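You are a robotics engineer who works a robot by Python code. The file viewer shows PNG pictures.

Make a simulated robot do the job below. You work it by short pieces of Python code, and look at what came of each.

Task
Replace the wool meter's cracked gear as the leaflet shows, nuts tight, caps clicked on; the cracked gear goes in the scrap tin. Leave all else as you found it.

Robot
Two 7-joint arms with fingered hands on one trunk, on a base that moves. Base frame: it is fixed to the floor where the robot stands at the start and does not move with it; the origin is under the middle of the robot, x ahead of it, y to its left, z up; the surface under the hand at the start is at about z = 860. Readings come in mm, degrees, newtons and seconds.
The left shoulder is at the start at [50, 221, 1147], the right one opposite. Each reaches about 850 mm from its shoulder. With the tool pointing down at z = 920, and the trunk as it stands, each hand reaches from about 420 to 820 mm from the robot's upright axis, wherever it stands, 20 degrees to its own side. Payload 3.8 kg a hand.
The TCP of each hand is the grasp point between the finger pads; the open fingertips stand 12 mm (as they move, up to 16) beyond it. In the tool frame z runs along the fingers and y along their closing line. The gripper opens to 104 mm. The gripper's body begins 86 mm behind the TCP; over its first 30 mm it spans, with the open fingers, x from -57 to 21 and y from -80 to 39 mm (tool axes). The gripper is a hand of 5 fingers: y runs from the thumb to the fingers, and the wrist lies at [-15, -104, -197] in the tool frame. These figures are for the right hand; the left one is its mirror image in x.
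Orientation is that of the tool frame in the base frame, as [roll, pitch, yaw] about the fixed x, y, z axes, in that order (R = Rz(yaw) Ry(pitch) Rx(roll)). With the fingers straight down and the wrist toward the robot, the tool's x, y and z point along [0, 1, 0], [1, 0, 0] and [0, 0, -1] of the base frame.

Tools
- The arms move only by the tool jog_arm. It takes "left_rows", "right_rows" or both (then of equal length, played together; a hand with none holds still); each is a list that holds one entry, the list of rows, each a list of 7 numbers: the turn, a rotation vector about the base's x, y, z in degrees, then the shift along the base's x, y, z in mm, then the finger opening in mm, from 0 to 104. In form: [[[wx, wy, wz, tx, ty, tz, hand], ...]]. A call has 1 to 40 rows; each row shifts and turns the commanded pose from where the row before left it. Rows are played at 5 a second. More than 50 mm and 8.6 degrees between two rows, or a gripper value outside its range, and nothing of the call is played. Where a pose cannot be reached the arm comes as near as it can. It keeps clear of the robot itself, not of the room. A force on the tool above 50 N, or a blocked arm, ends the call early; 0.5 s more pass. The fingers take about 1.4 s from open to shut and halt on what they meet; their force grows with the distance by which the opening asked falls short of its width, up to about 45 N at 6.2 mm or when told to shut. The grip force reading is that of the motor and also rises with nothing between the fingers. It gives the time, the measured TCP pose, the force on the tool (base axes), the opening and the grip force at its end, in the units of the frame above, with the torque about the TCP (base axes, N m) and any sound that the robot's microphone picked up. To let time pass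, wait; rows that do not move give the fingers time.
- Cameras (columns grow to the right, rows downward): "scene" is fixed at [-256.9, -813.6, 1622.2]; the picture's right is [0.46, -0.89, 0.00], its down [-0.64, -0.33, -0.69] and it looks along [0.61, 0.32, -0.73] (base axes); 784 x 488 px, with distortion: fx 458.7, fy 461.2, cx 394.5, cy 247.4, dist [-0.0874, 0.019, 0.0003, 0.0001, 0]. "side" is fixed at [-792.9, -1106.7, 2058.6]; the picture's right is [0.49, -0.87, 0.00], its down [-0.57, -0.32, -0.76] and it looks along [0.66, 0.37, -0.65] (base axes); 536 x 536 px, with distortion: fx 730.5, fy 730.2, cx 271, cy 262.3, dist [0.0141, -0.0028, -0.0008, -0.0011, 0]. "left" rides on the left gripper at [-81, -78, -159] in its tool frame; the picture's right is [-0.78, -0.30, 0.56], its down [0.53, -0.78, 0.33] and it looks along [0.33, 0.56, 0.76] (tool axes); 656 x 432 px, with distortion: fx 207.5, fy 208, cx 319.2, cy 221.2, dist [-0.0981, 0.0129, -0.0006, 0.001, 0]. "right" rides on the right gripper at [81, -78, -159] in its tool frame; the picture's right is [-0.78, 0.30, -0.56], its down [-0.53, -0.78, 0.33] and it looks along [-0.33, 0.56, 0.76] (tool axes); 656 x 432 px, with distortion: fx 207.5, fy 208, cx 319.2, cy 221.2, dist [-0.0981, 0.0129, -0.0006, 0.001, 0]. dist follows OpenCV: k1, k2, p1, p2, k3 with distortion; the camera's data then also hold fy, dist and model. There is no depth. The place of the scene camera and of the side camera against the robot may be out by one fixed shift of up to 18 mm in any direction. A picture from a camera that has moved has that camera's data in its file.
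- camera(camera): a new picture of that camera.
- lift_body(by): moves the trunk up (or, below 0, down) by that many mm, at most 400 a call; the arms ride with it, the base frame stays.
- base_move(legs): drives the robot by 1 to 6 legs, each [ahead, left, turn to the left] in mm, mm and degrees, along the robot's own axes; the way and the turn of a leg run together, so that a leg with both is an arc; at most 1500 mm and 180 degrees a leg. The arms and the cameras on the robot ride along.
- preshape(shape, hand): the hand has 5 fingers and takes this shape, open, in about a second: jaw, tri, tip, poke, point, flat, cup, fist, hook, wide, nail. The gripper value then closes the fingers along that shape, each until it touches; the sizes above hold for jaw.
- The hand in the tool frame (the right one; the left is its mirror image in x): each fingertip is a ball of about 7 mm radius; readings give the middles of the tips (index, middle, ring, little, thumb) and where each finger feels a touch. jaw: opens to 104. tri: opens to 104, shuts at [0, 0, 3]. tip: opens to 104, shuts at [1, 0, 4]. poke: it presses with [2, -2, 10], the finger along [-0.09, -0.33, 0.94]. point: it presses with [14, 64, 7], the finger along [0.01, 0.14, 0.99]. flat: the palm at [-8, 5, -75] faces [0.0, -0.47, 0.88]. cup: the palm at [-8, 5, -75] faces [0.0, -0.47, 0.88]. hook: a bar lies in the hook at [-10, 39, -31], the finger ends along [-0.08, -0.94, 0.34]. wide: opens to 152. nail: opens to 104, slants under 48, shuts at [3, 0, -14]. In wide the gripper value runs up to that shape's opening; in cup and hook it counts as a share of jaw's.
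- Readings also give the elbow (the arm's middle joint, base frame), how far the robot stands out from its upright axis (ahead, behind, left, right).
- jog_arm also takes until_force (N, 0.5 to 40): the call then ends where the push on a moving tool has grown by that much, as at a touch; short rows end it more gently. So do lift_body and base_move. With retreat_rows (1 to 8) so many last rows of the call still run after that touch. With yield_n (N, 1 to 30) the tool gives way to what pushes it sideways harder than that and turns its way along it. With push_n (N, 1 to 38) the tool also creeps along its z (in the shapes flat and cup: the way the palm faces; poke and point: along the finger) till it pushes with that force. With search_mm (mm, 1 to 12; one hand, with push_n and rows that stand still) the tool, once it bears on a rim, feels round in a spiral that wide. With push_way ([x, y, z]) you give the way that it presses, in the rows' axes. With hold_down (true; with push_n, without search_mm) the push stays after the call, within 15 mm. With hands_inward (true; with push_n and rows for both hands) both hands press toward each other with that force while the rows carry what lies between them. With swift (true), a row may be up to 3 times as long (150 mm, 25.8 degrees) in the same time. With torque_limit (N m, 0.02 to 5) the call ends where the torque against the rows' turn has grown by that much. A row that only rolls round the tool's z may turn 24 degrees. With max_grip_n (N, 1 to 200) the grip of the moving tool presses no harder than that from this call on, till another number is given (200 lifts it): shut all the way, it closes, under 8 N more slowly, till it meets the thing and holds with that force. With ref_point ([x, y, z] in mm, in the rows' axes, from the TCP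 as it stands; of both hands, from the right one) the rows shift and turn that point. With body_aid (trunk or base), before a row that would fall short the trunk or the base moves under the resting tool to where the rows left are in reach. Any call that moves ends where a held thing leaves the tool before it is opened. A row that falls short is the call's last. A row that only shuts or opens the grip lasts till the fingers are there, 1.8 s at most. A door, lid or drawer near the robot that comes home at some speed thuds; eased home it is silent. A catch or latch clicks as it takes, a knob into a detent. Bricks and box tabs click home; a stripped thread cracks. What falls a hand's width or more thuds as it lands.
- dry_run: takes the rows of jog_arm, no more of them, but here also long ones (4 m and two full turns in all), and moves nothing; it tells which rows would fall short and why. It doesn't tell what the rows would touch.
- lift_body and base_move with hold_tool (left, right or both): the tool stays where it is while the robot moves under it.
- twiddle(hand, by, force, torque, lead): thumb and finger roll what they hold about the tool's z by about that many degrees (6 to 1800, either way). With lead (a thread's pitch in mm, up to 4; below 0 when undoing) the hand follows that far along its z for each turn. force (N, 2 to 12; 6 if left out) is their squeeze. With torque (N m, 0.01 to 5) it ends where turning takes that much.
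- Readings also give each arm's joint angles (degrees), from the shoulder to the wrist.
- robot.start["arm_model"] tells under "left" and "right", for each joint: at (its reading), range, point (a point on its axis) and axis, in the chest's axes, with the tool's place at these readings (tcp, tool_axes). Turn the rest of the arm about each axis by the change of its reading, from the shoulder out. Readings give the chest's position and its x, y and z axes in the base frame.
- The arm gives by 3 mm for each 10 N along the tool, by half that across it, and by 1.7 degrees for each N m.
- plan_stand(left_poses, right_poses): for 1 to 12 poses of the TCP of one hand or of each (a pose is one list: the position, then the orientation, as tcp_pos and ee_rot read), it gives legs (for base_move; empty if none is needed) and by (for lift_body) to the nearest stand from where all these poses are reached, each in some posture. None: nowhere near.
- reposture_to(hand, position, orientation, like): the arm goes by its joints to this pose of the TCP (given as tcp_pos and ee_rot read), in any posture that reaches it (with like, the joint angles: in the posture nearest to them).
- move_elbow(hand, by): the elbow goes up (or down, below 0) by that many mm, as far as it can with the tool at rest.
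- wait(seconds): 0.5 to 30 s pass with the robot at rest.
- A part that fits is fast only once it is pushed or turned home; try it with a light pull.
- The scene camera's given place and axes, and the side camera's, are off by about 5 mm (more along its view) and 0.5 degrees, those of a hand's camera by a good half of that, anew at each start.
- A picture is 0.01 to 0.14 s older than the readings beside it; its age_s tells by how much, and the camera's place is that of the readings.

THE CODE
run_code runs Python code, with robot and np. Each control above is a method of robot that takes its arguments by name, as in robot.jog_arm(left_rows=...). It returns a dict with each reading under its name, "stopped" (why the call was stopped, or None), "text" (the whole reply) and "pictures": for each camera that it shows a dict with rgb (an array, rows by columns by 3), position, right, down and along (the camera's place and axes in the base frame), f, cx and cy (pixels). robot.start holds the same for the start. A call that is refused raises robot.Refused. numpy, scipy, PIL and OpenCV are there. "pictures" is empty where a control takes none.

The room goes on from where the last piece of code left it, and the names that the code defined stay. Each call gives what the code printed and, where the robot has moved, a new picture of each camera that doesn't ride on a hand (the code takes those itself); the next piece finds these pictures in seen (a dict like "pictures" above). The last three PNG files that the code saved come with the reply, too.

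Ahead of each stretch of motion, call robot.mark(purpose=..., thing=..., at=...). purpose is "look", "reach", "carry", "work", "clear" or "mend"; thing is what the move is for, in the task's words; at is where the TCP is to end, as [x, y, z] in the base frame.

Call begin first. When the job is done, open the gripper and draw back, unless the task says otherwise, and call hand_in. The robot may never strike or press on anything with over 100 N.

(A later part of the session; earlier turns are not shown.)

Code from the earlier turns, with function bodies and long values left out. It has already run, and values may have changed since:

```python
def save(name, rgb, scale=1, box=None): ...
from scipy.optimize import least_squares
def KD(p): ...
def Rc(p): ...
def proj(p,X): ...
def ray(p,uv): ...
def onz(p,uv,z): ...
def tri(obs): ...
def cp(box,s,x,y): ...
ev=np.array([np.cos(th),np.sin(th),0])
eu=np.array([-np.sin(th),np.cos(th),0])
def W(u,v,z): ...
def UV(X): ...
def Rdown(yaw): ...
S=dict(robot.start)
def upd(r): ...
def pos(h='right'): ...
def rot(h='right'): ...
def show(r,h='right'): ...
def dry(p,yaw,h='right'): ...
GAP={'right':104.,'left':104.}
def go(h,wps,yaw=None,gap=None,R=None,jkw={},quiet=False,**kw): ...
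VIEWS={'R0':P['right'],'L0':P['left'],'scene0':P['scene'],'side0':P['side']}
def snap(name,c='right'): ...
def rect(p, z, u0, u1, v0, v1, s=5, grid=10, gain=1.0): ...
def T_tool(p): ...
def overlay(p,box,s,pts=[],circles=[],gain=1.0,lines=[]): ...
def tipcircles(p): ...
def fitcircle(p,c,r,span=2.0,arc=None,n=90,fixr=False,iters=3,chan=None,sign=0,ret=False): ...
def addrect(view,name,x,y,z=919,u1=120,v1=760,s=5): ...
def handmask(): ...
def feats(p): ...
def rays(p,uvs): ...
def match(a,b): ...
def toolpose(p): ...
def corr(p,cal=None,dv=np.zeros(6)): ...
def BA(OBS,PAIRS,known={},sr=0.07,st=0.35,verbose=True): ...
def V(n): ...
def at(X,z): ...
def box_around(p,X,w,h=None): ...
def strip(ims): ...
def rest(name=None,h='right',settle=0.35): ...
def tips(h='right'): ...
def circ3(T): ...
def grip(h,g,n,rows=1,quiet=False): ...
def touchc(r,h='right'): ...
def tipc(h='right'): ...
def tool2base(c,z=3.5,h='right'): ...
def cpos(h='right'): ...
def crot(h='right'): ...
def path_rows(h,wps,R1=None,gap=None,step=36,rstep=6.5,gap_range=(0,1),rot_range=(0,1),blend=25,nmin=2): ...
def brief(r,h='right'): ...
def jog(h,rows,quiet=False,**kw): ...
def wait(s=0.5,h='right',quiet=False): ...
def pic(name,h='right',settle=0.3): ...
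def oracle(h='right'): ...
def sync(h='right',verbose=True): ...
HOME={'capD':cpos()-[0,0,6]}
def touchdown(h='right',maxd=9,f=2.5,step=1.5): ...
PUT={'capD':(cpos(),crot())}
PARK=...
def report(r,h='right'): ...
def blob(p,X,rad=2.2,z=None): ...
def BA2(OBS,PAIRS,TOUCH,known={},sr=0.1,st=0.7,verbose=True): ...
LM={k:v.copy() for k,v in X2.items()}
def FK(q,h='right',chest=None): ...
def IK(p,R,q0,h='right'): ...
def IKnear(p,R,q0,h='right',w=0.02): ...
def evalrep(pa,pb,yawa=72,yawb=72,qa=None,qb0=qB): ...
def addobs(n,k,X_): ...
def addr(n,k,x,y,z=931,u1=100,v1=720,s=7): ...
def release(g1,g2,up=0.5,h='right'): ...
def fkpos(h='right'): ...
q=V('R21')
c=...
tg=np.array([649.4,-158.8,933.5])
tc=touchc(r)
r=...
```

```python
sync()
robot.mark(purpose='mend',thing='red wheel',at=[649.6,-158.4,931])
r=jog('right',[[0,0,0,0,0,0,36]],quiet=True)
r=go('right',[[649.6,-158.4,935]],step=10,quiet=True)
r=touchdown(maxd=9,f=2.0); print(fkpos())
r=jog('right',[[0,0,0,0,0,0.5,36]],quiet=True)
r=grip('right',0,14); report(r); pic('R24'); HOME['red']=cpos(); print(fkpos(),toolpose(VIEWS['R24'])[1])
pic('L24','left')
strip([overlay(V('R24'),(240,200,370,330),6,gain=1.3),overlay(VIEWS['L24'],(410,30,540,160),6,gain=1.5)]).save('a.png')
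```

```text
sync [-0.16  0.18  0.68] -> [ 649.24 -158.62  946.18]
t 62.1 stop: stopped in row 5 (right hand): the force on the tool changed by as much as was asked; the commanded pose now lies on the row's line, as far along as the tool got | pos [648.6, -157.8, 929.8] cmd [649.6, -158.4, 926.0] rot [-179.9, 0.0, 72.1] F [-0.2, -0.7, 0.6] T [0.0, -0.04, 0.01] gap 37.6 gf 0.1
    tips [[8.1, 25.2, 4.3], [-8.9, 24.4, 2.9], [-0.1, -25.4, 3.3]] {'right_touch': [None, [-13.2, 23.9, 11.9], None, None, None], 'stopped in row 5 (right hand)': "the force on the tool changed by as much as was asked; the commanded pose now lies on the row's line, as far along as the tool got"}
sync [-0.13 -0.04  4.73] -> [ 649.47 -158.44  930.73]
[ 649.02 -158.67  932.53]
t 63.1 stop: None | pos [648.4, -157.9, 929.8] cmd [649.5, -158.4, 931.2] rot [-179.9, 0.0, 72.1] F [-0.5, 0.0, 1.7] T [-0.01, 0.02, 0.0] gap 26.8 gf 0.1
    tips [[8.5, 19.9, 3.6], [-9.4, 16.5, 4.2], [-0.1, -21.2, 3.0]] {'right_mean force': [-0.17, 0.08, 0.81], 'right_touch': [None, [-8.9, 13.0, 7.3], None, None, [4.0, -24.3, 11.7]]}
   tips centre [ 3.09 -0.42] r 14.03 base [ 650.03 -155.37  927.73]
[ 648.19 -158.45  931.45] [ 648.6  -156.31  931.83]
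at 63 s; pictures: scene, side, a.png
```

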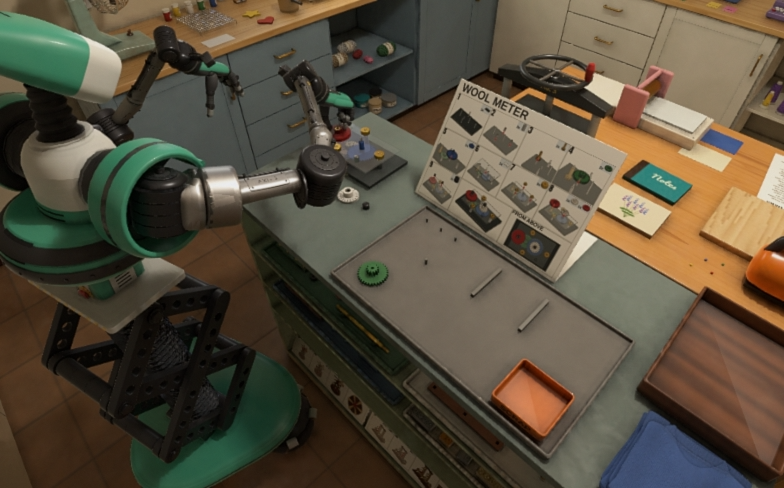

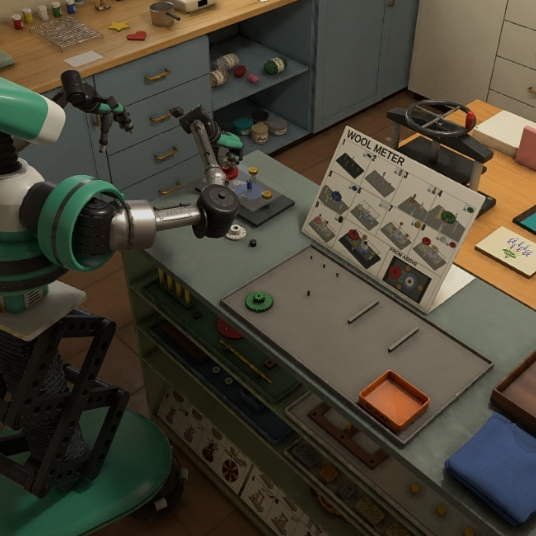

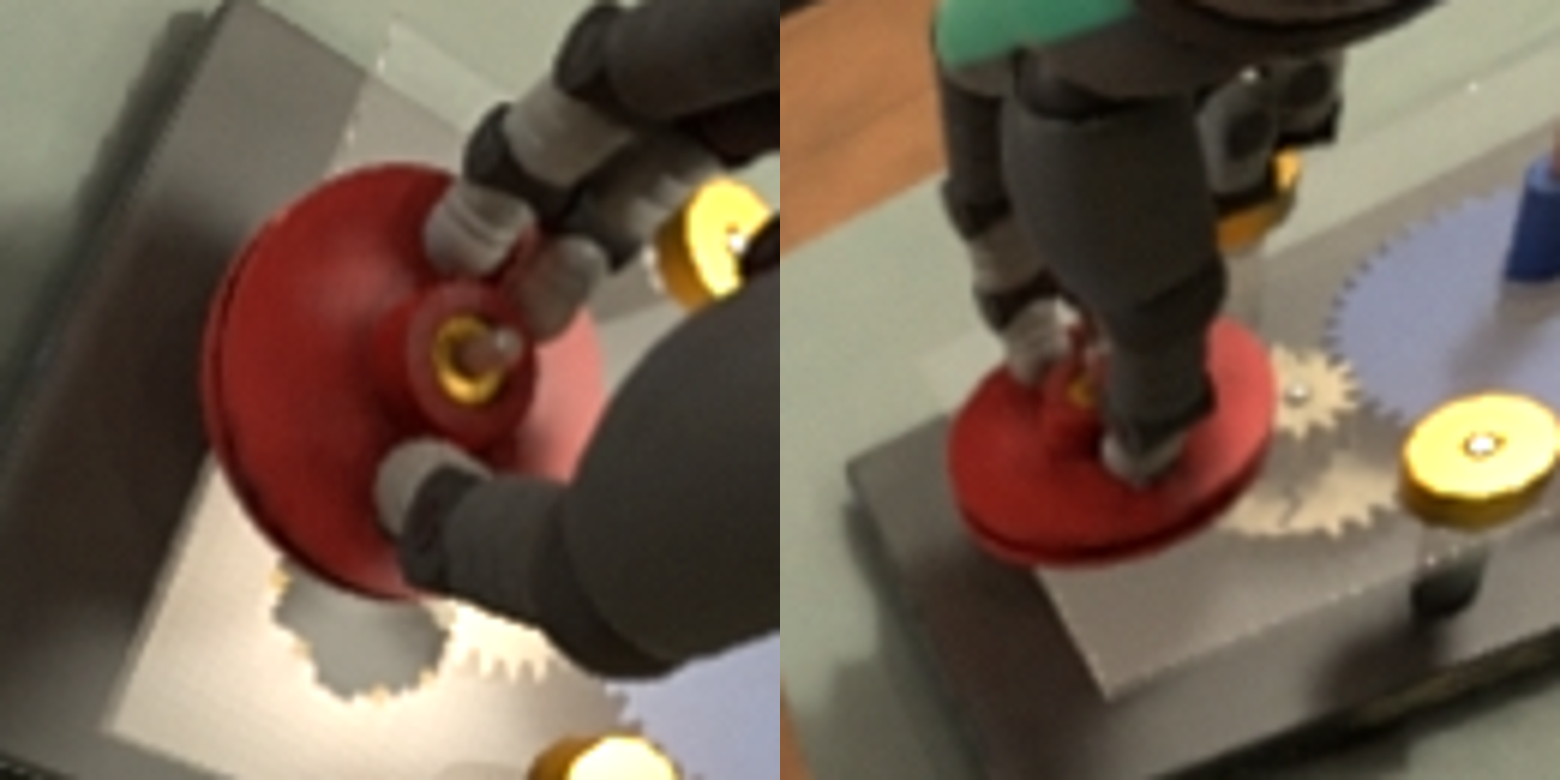

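```python
robot.mark(purpose='reach',thing='red wheel',at=[649.5,-158.4,931.7])
r=jog('right',[[0,0,0,0,0,0.5,0],[0,0,0,0,0,0,0],[0,0,0,0,0,0,0],[0,0,0,0,0,0,0]],max_grip_n=12); report(r)
pic('R24'); HOME['red']=cpos(); print(fkpos(),toolpose(VIEWS['R24'])[1])
pic('L24','left')
strip([overlay(V('R24'),(240,200,370,330),6,gain=1.3),overlay(VIEWS['L24'],(410,30,540,160),6,gain=1.5)]).save('a.png')
```

```text
t 64.4 stop: None | pos [649.0, -158.2, 931.8] cmd [649.5, -158.4, 931.7] rot [-179.9, 0.0, 72.1] F [0.1, 0.4, -0.5] T [-0.04, 0.03, -0.01] gap 18.5 gf 9.9
    tips [[9.1, 16.1, 3.3], [-9.0, 13.6, 3.2], [0.6, -17.6, 2.6]] {'right_mean force': [0.2, -0.15, 0.09], 'right_touch': [[8.7, 11.1, 2.5], [-6.3, 10.1, 3.9], None, None, [1.1, -12.1, 2.8]]}
   touch centre [1.87 0.49] r 12.62 z 3.1 base [ 650.52 -156.81  928.23]
   tips centre [ 2.11 -0.06] r 10.61 base [ 650.07 -156.41  928.23]
[ 648.5  -158.73  932.26] [ 649.2  -157.82  931.14]
at 64 s; pictures: scene, side, a.png
```

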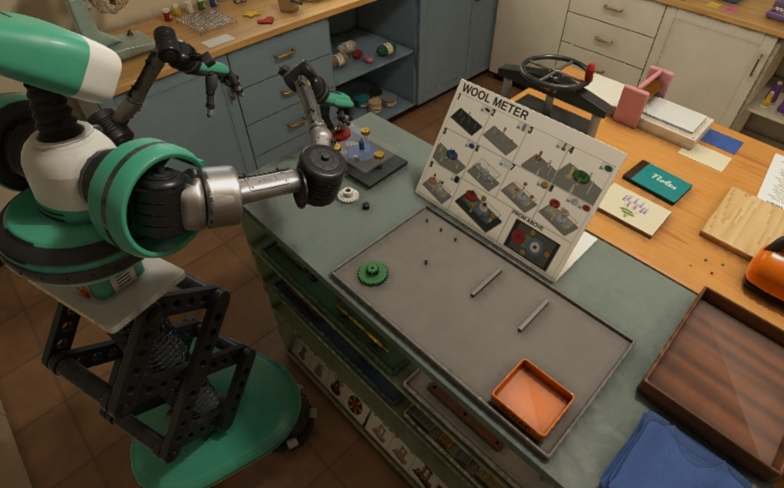

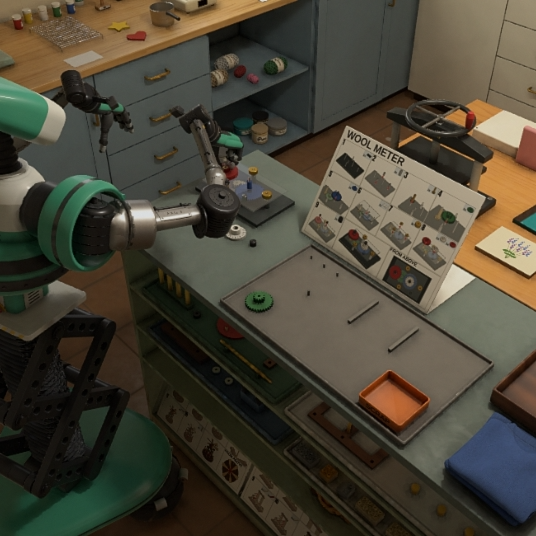

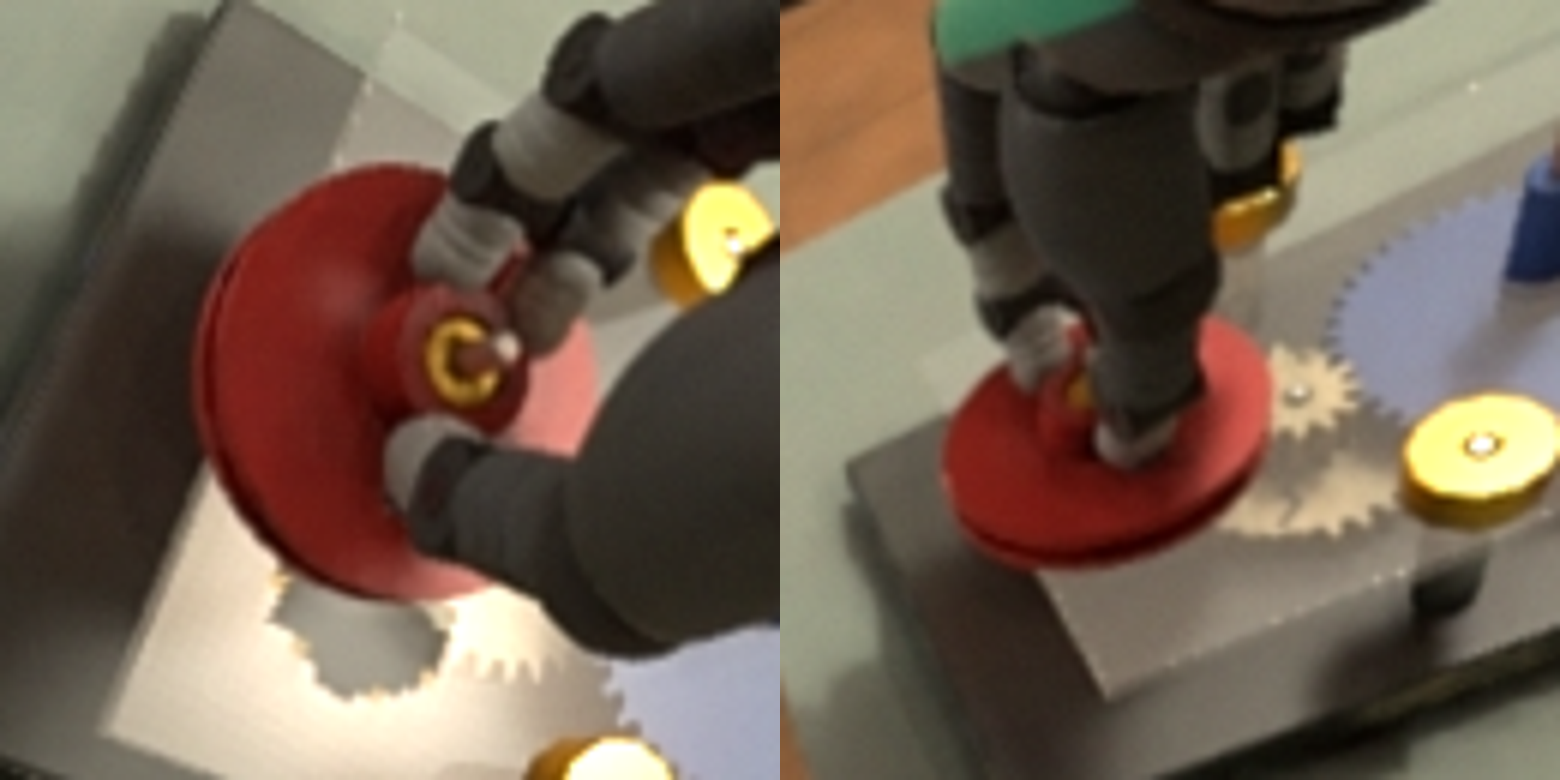

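```python
robot.mark(purpose='carry',thing='red wheel',at=at(PARK['red'],884).tolist())
r=jog('right',[[0,0,0,0,0,2,0],[0,0,0,0,0,4,0],[0,0,0,0,0,6,0],[0,0,0,0,0,6,0],[0,0,0,0,0,3,0]]); report(r)
pic('R25'); pic('L25','left')
strip([overlay(V('R25'),(240,200,370,330),6,gain=1.3),overlay(VIEWS['L25'],(410,30,540,160),6,gain=1.5)]).save('a.png')
```

```text
t 65.9 stop: None | pos [648.8, -157.3, 952.5] cmd [649.5, -158.4, 952.7] rot [-179.9, 0.0, 72.1] F [0.5, -0.3, 0.2] T [-0.03, 0.0, 0.01] gap 16.3 gf 12.3
    tips [[8.9, 16.7, 3.6], [-8.6, 13.4, 4.0], [0.6, -17.6, 2.6]] {'right_touch': [[7.7, 12.1, 4.0], [-5.8, 9.4, 3.6], None, None, [0.8, -12.1, 2.9]]}
   touch centre [3.03 0.35] r 12.65 z 3.5 base [ 650.74 -155.66  949.23]
   tips centre [ 2.99 -0.02] r 10.74 base [ 650.37 -155.58  949.23]
at 66 s; pictures: scene, side, a.png
```

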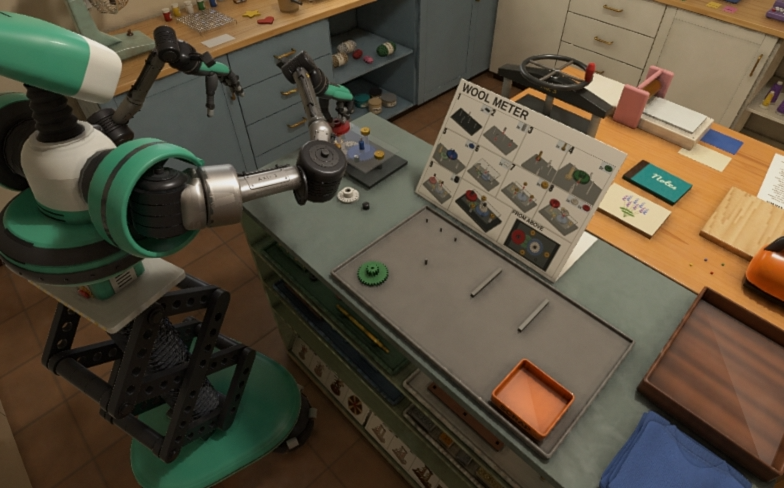

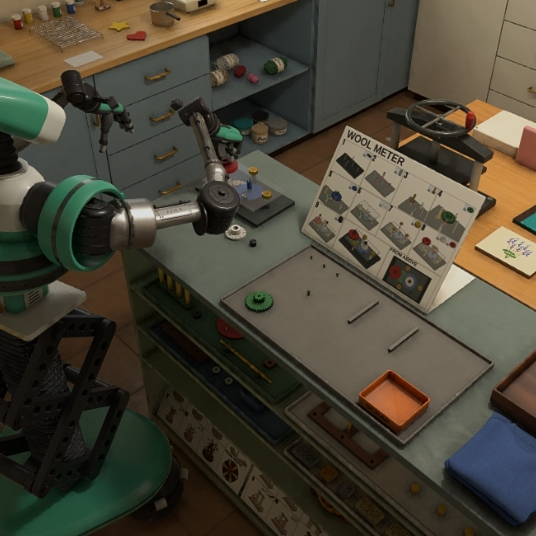

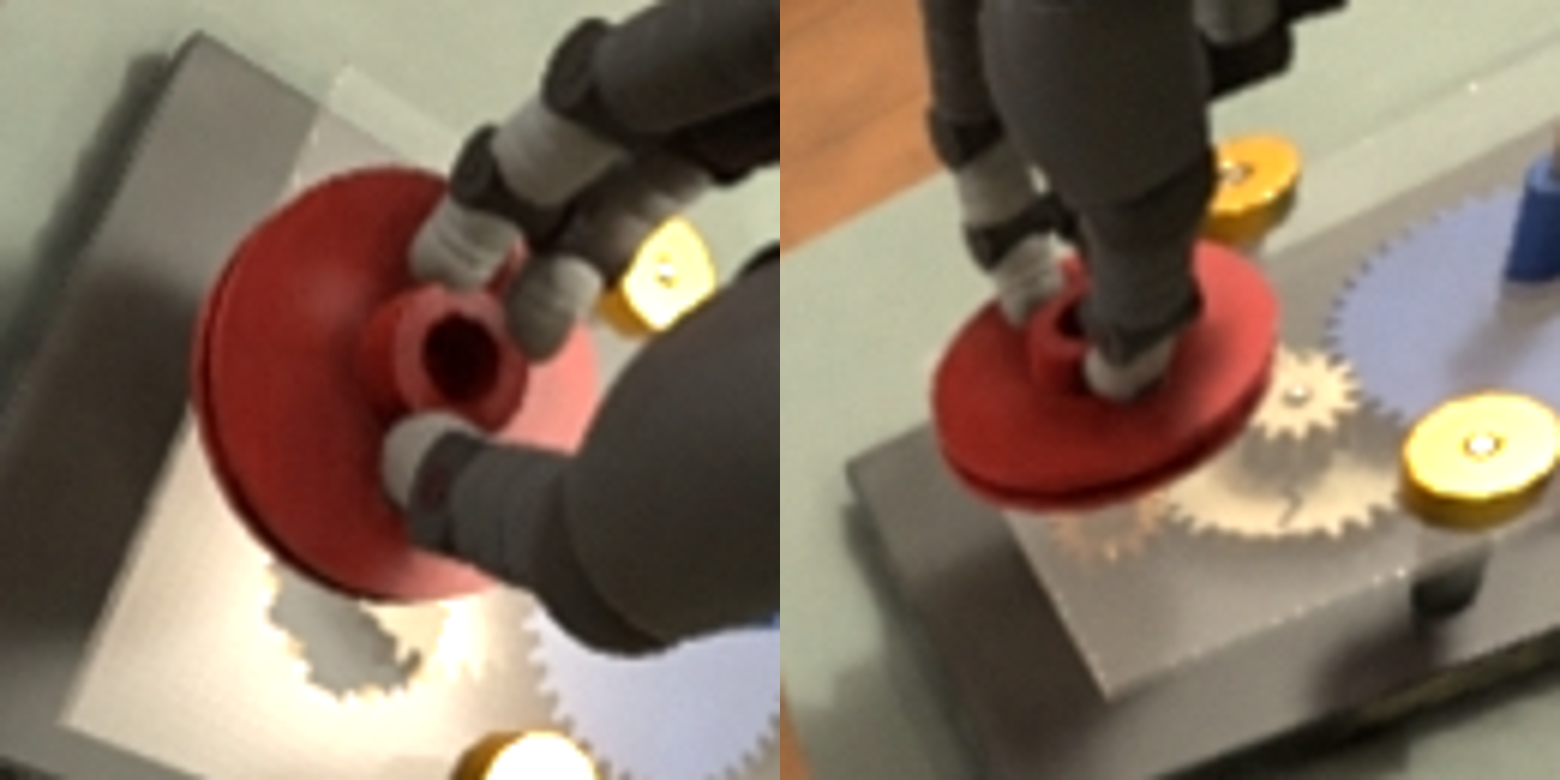

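```python
tg=at(PARK['red'],890)-3*eu
robot.mark(purpose='carry',thing='red wheel',at=at(tg,884).tolist())
c=cpos()
r=go('right',[at(c,992),at(tg,965),tg],blend=[16,45],step=30); report(r)
if not r['stopped']:
    r=touchdown(maxd=12); report(r)
pic('R26'); pic('L26','left'); save('a.png',VIEWS['L26']['rgb'],4,(400,0,656,260)); save('b.png',VIEWS['R26']['rgb'],2)
```

```text
t 68.6 stop: None | pos [533.8, -85.6, 890.6] cmd [534.2, -87.3, 890.0] rot [-179.9, 0.0, 72.1] F [0.4, 0.2, -0.1] T [0.05, 0.0, 0.01] gap 16.8 gf 12.1
    tips [[8.9, 16.7, 3.6], [-8.6, 13.4, 4.0], [0.6, -17.6, 2.6]] {'right_touch': [[8.5, 12.1, 3.9], [-6.0, 9.2, 3.3], None, None, [1.0, -10.3, 2.8]]}
   touch centre [3.09 1.46] r 11.94 z 3.3 base [536.49 -84.85 886.5 ]
   tips centre [ 2.99 -0.02] r 10.74 base [535.06 -84.48 886.5 ]
t 70.4 stop: stopped in row 7 (right hand): the force on the tool changed by as much as was asked; the commanded pose now lies on the row's line, as far along as the tool got | pos [534.7, -88.1, 884.4] cmd [534.2, -87.3, 878.0] rot [180.0, -0.1, 72.1] F [0.1, -0.5, 0.6] T [0.0, -0.06, -0.01] gap 17.3 gf 12.6
    tips [[8.9, 16.7, 3.6], [-8.6, 13.4, 4.0], [0.6, -17.6, 2.6]] {'right_touch': [[7.9, 11.2, 4.0], [-5.8, 9.2, 3.8], None, None, [0.3, -12.1, 2.6]], 'stopped in row 7 (right hand)': "the force on the tool changed by as much as was asked; the commanded pose now lies on the row's line, as far along as the tool got"}
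sync [-0.41 -0.15  5.99] -> [533.75 -87.49 883.99]
   touch centre [2.53 0.06] r 12.36 z 3.5 base [534.59 -85.1  880.49]
   tips centre [ 2.99 -0.02] r 10.74 base [534.65 -84.64 880.49]
at 70 s; pictures: scene, side, a.png, b.png
```

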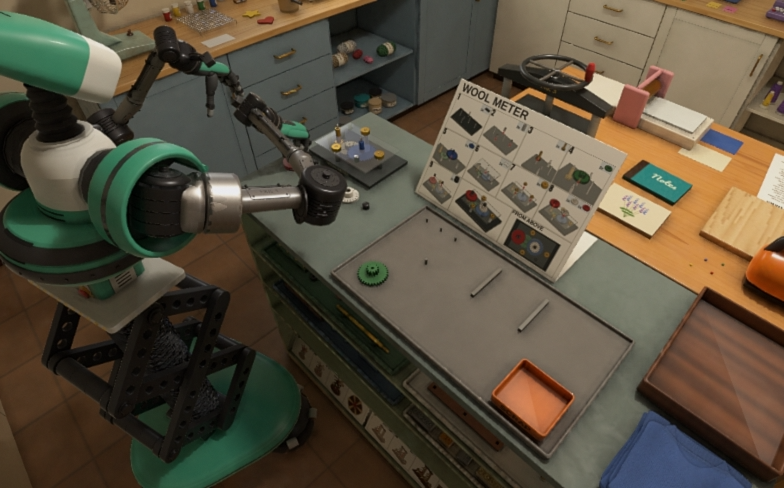

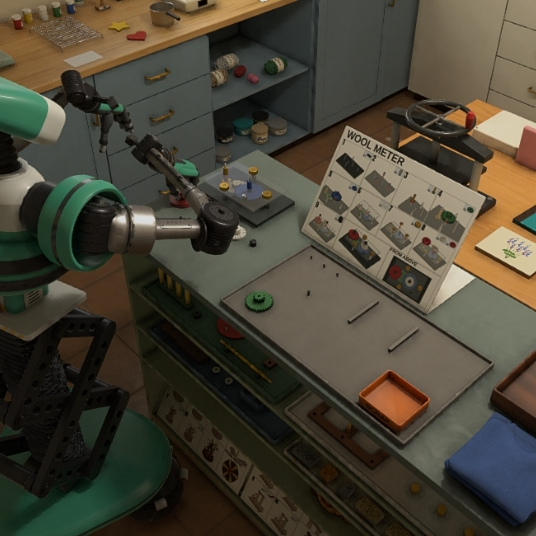

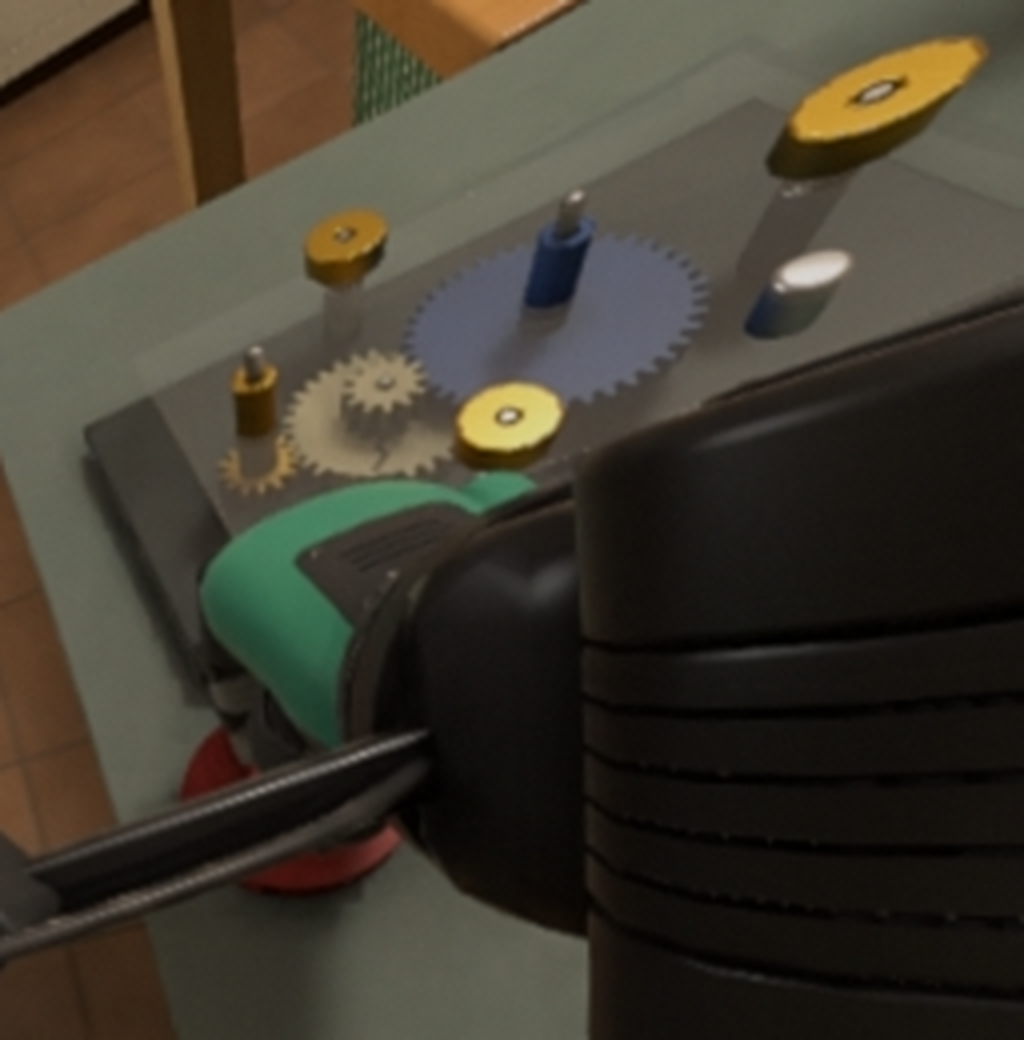

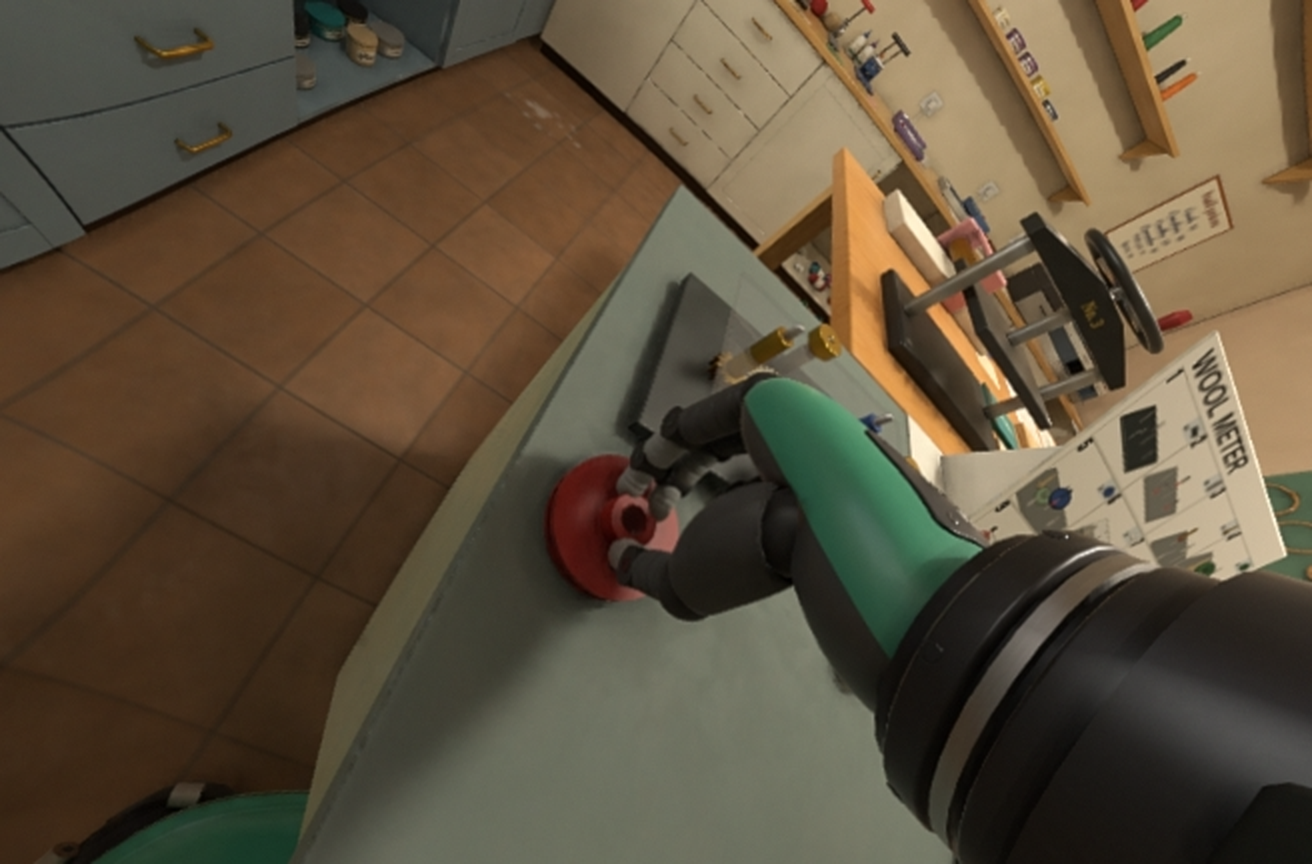

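```python
PUT['red']=(cpos(),crot())
robot.mark(purpose='clear',thing='red wheel',at=at(cpos(),915).tolist())
release(26,38,up=1.0)
robot.mark(purpose='reach',thing='near nut',at=at(LM['nutNear'],923).tolist())
c=cpos(); tg=at(LM['nutNear'],960)
r=go('right',[at(c,965),tg],blend=45,step=36,gap=40)
r=upd(robot.preshape(shape='tip',hand='right')); brief(r); print(r['right_fingertips']); GAP['right']=104
pic('R27')
q=V('R14'); N=LM['nutNear']
cs=[(at(N,924),13.2),(at(N,914),13.2),(at(LM['knob'],924),6),(at(LM['knob'],908),6),(at(LM['nutRight'],924),13.2),(at(LM['nutRight'],914),13.2)]
overlay(q,(140,60,320,190),8,circles=cs,gain=1.3).save('a.png')
save('b.png',VIEWS['R27']['rgb'],5,(200,150,420,350))
```

```text
t 74.5 stop: None | pos [582.7, -196.1, 960.7] cmd [582.4, -195.7, 960.0] rot [-179.9, -0.2, 72.3] F [0.8, -0.4, 0.4] T [0.01, -0.02, 0.01] gap 38.4 gf 0.0
    tips [[8.9, 26.9, 4.0], [-8.5, 26.5, 4.6], [-0.9, -28.8, 2.8]] {}
t 75.4 stop: None | pos [582.8, -196.1, 960.5] cmd [582.4, -195.7, 960.0] rot [-180.0, -0.1, 72.2] F [-0.1, -0.6, 0.3] T [0.0, 0.01, 0.03] gap 91.9 gf 0.1
    tips [[1.2, 58.4, 2.7], [-9.3, -3.5, -43.4], [2.0, -58.8, 2.4]] {}
[[1.2, 58.4, 2.7], [-9.3, -3.5, -43.4], [-25.1, -7.5, -55.1], [-36.1, -8.3, -61.2], [2.0, -58.8, 2.4]]
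at 76 s; pictures: scene, side, a.png, b.png
```

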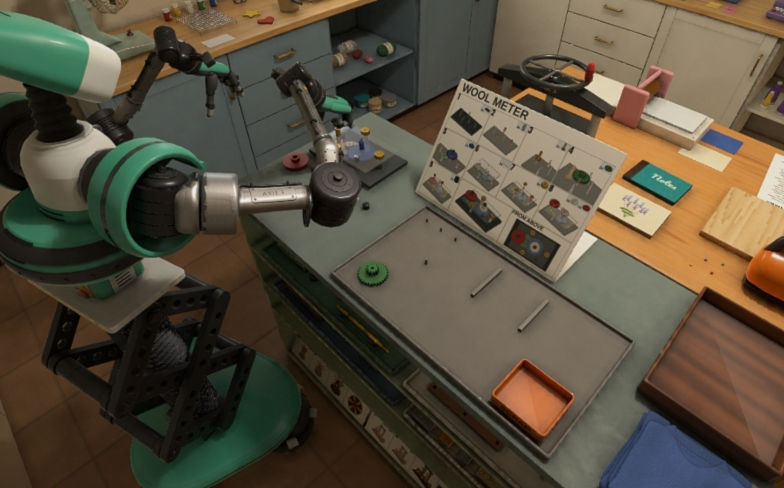

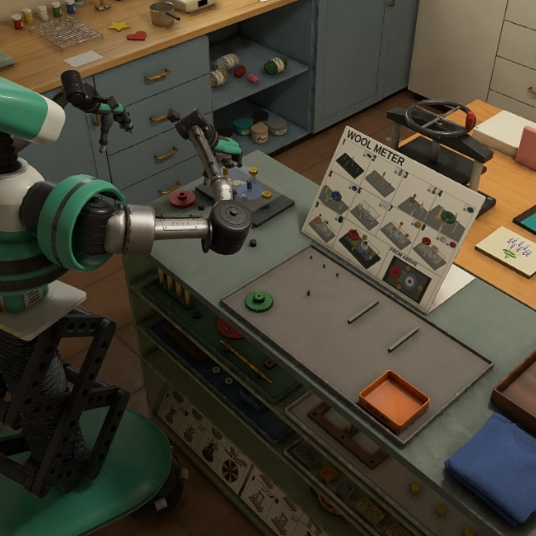

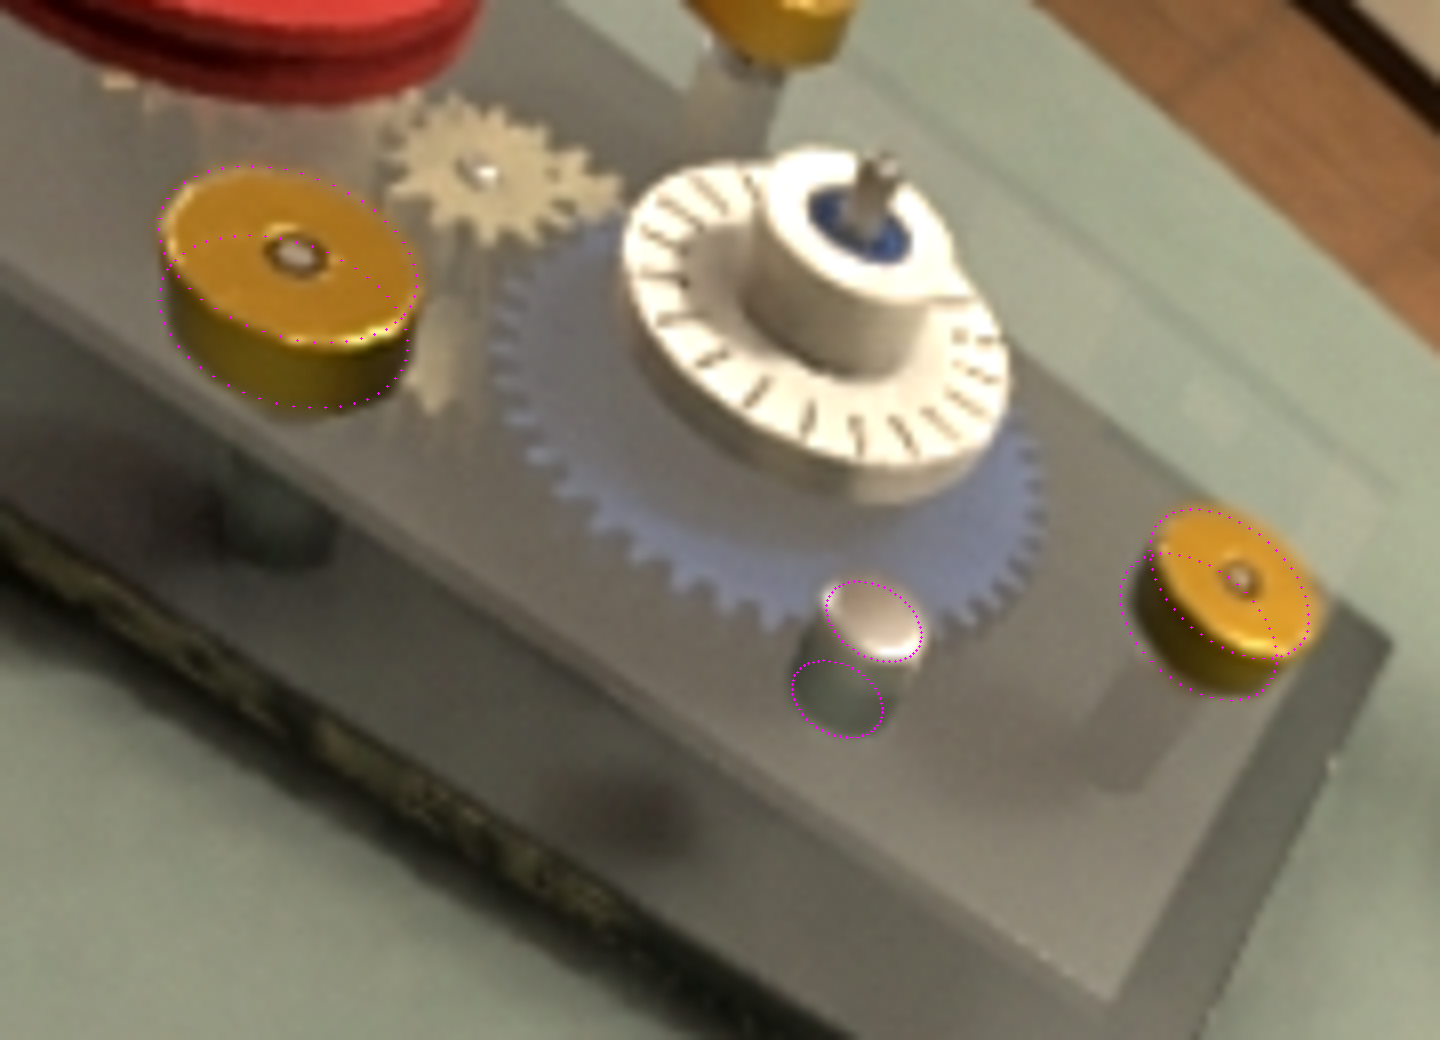

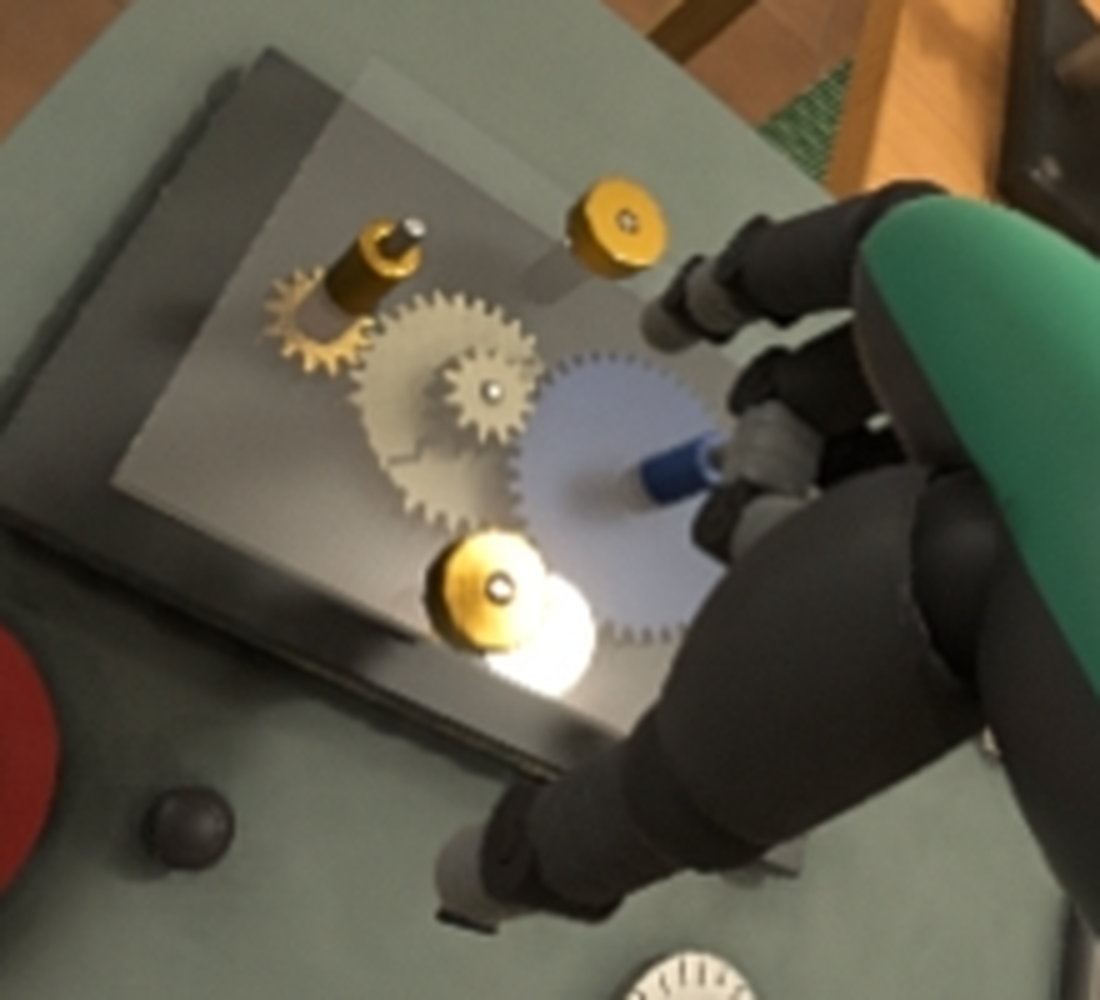

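```python
def locate(n,lms,verbose=True,h='right'):
    """refine the tool pose of view n from landmark observations [(X,uv)], with the readings as priors"""
    p=VIEWS[n]; R,t=toolpose(p)
    def f(x):
        q=corr(p,None,x); r=[x[:3]/0.1,x[3:]/0.8,(t+x[3:]-p['tcp'])/0.9]
        if 'fk' in p: r.append((t+x[3:]-p['fk'])/0.8)
        for X_,uv in lms: r.append((proj(q,X_)[0]-uv)/0.25)
        return np.concatenate(r)
    s=least_squares(f,np.zeros(6),loss='soft_l1'); p['dv']=s.x
    if verbose: print(n,'true tcp',(t+s.x[3:]).round(2),'cmd',p['cmd'].round(2),'err',(t+s.x[3:]-p['cmd']).round(2),'res',[np.round(proj(corr(p,None,s.x),X_)[0]-uv,1).tolist() for X_,uv in lms])
    return t+s.x[3:]
def V(n):
    p=VIEWS[n]
    if p.get('cam','right' if n.startswith('R') else '')=='right': return corr(p,None,p.get('dv',np.zeros(6)))
    return p
_pic=pic
def pic(name,h='right',settle=0.3):
    p=_pic(name,h,settle)
    if h=='right': p['fk']=fkpos(h)
    return p
VIEWS['R27']['fk']=fkpos()
def studs(n,names,thr=0.2):
    out=[]; q=V(n)
    for k in names:
        c,f=blob(q,LM[k]); print('  ',k,(c-LM[k])[:2].round(2),round(f,2))
        if f<thr: out.append((LM[k],proj(q,c)[0]))
    return out
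LM['nutNear']=np.array([582.3,-195.85,924.6])
o=studs('R27',['nutNear','nutFar','pin']); t=locate('R27',o)
print(locate('R27',[]))
```

```text
nutNear [1.3  0.28] 0.4
   nutFar [0.97 0.69] 0.19
   pin [ 2.06 -0.21] 0.27
R27 true tcp [ 582.76 -195.66  960.3 ] cmd [ 582.37 -195.72  960.  ] err [0.4  0.06 0.3 ] res [[-0.0, 0.0]]
R27 true tcp [ 582.84 -195.79  960.41] cmd [ 582.37 -195.72  960.  ] err [ 0.47 -0.07  0.41] res []
[ 582.84 -195.79  960.41]
at 76 s; pictures: none, as the robot has not moved
```

```python
tg=np.array([581.6,-196.9,923.0])
robot.mark(purpose='reach',thing='near nut',at=tg.tolist())
rows=path_rows('right',[at(tg,950),tg],None,38,step=9,gap_range=(0,0.5),blend=5)
r=jog('right',rows); pic('R28'); pic('L28','left')
r=grip('right',0,6); print(r['right_fingertips'],r.get('right_touch'),fkpos())
pic('R29'); 
strip([overlay(V('R28'),(260,210,370,320),7,gain=1.3),overlay(V('R29'),(260,210,370,320),7,gain=1.3)]).save('a.png')
```

```text
t 77.5 stop: None | pos [582.1, -196.6, 923.3] cmd [581.6, -196.9, 923.0] rot [-179.9, 0.0, 72.0] F [0.1, 0.0, 0.0] T [-0.02, 0.02, -0.02] gap 39.0 gf 0.0
    tips [[0.3, 22.7, 2.6], [-8.6, -2.4, -46.8], [0.6, -27.3, 2.5]] {}
t 79.2 stop: None | pos [582.0, -196.2, 923.8] cmd [581.6, -196.9, 923.0] rot [-180.0, -0.1, 72.1] F [-0.5, -0.2, 0.3] T [0.01, -0.04, 0.01] gap 25.1 gf 3.8
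    tips [[-0.2, 18.5, 4.3], [-9.3, -3.5, -52.1], [-0.2, -20.4, 2.4]] {'right_mean force': [-0.29, -0.01, 0.15], 'right_touch': [[1.8, 12.5, 4.3], None, None, None, [1.3, -13.9, 3.4]]}
[[-0.2, 18.5, 4.3], [-9.3, -3.5, -52.1], [-24.1, -6.4, -59.4], [-36.1, -6.7, -65.5], [-0.2, -20.4, 2.4]] [[1.8, 12.5, 4.3], None, None, None, [1.3, -13.9, 3.4]] [ 582.33 -197.06  921.89]
at 79 s; pictures: scene, side, a.png
```

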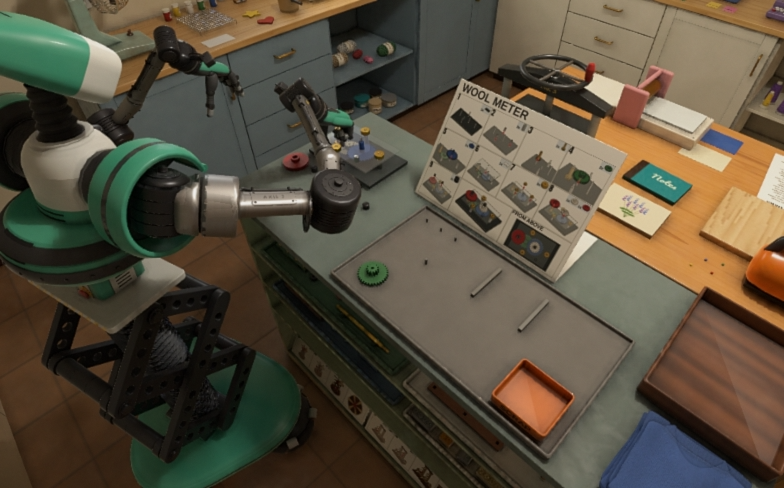

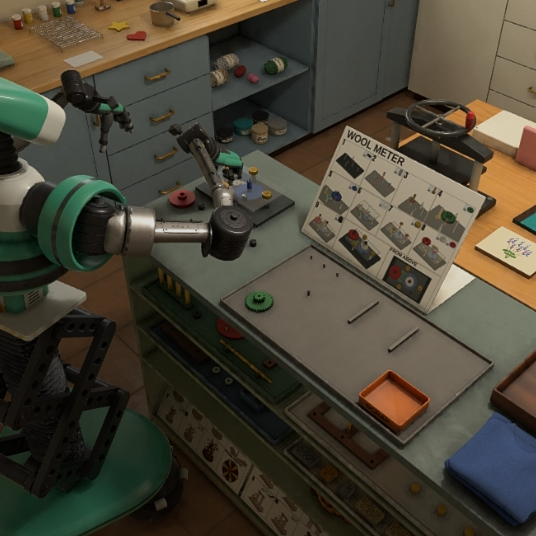

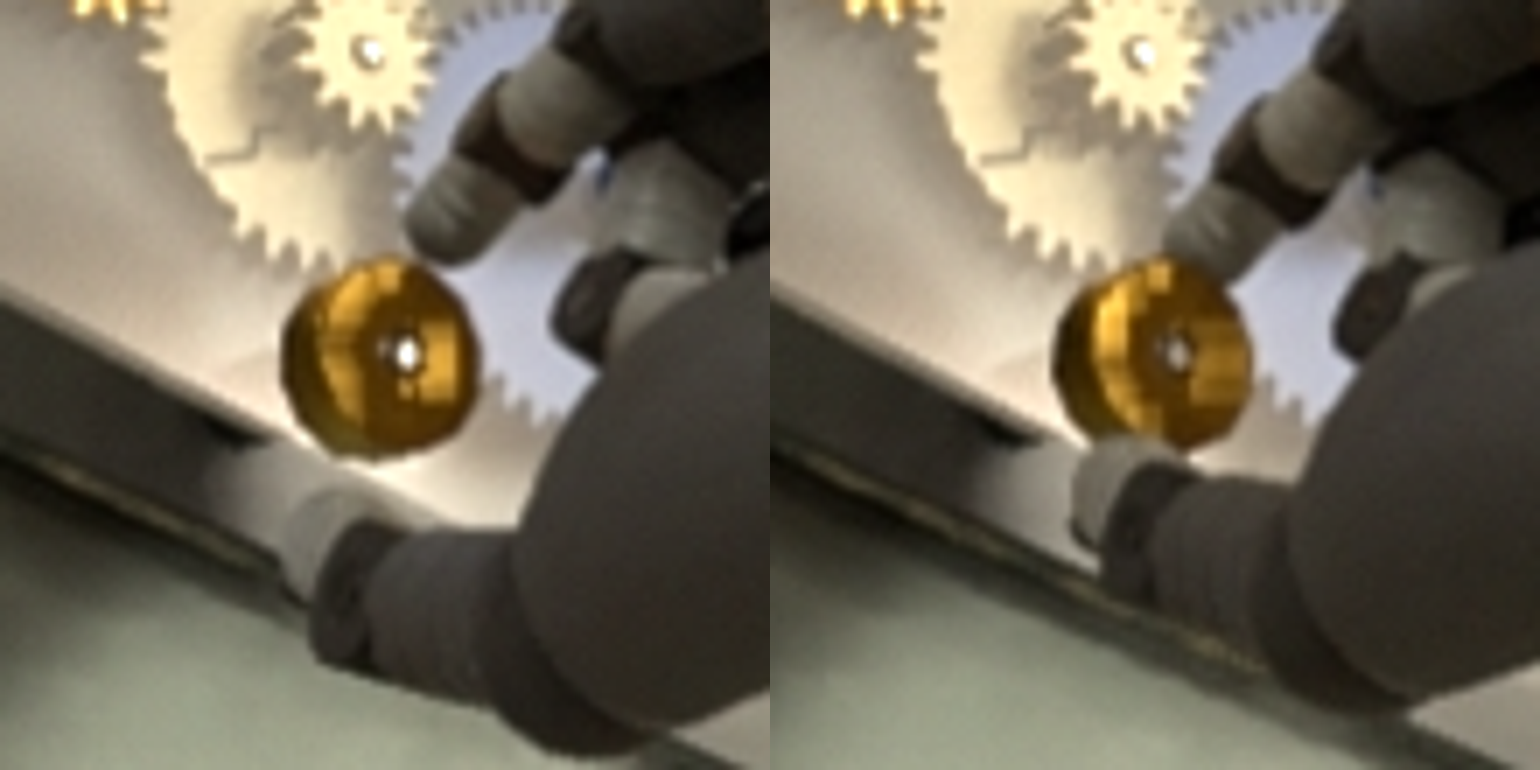

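```python
robot.mark(purpose='work',thing='near nut',at=at(cpos(),924).tolist())
r=upd(robot.twiddle(hand='right',by=-360,force=8,lead=-1.0)); brief(r); print([l for l in r['text'].split('\n') if not l.startswith('left')][-6:])
sync()
pic('R30'); pic('L30','left')
strip([overlay(V('R29'),(260,210,370,320),7,gain=1.3),overlay(V('R30'),(260,210,370,320),7,gain=1.3)]).save('a.png')
strip([overlay(VIEWS['L28'],(490,60,570,140),9,gain=1.3),overlay(VIEWS['L30'],(490,60,570,140),9,gain=1.3)]).save('b.png')
```

```text
t 115.7 stop: None | pos [582.8, -195.3, 925.0] cmd [581.6, -196.9, 923.0] rot [-179.7, 0.2, 72.1] F [0.3, -0.6, 1.3] T [-0.01, 0.02, -0.03] gap 28.6 gf 0.1
    tips [[-0.1, 23.5, 4.5], [-9.0, -3.8, -48.3], [0.1, -22.8, 2.9]] {'right_mean force': [0.31, -0.1, -0.16], 'fingers rolled': -360.0, 'strokes': 4}
['robot x, y, heading: [0.6, 3.0, -0.2]', 'stands out: [631.0, 319.0, 388.0, 491.0]', 'chest position: [10.9, 0.2, 1152.9]', 'chest axes: [[0.9903, 0.0, -0.1392], [0.0, 1.0, 0.0], [0.1392, 0.0, 0.9903]]', 'fingers rolled: -360.0', 'strokes: 4']
sync [1.   0.64 1.87] -> [ 582.6  -196.26  924.87]
at 116 s; pictures: scene, side, a.png, b.png
```

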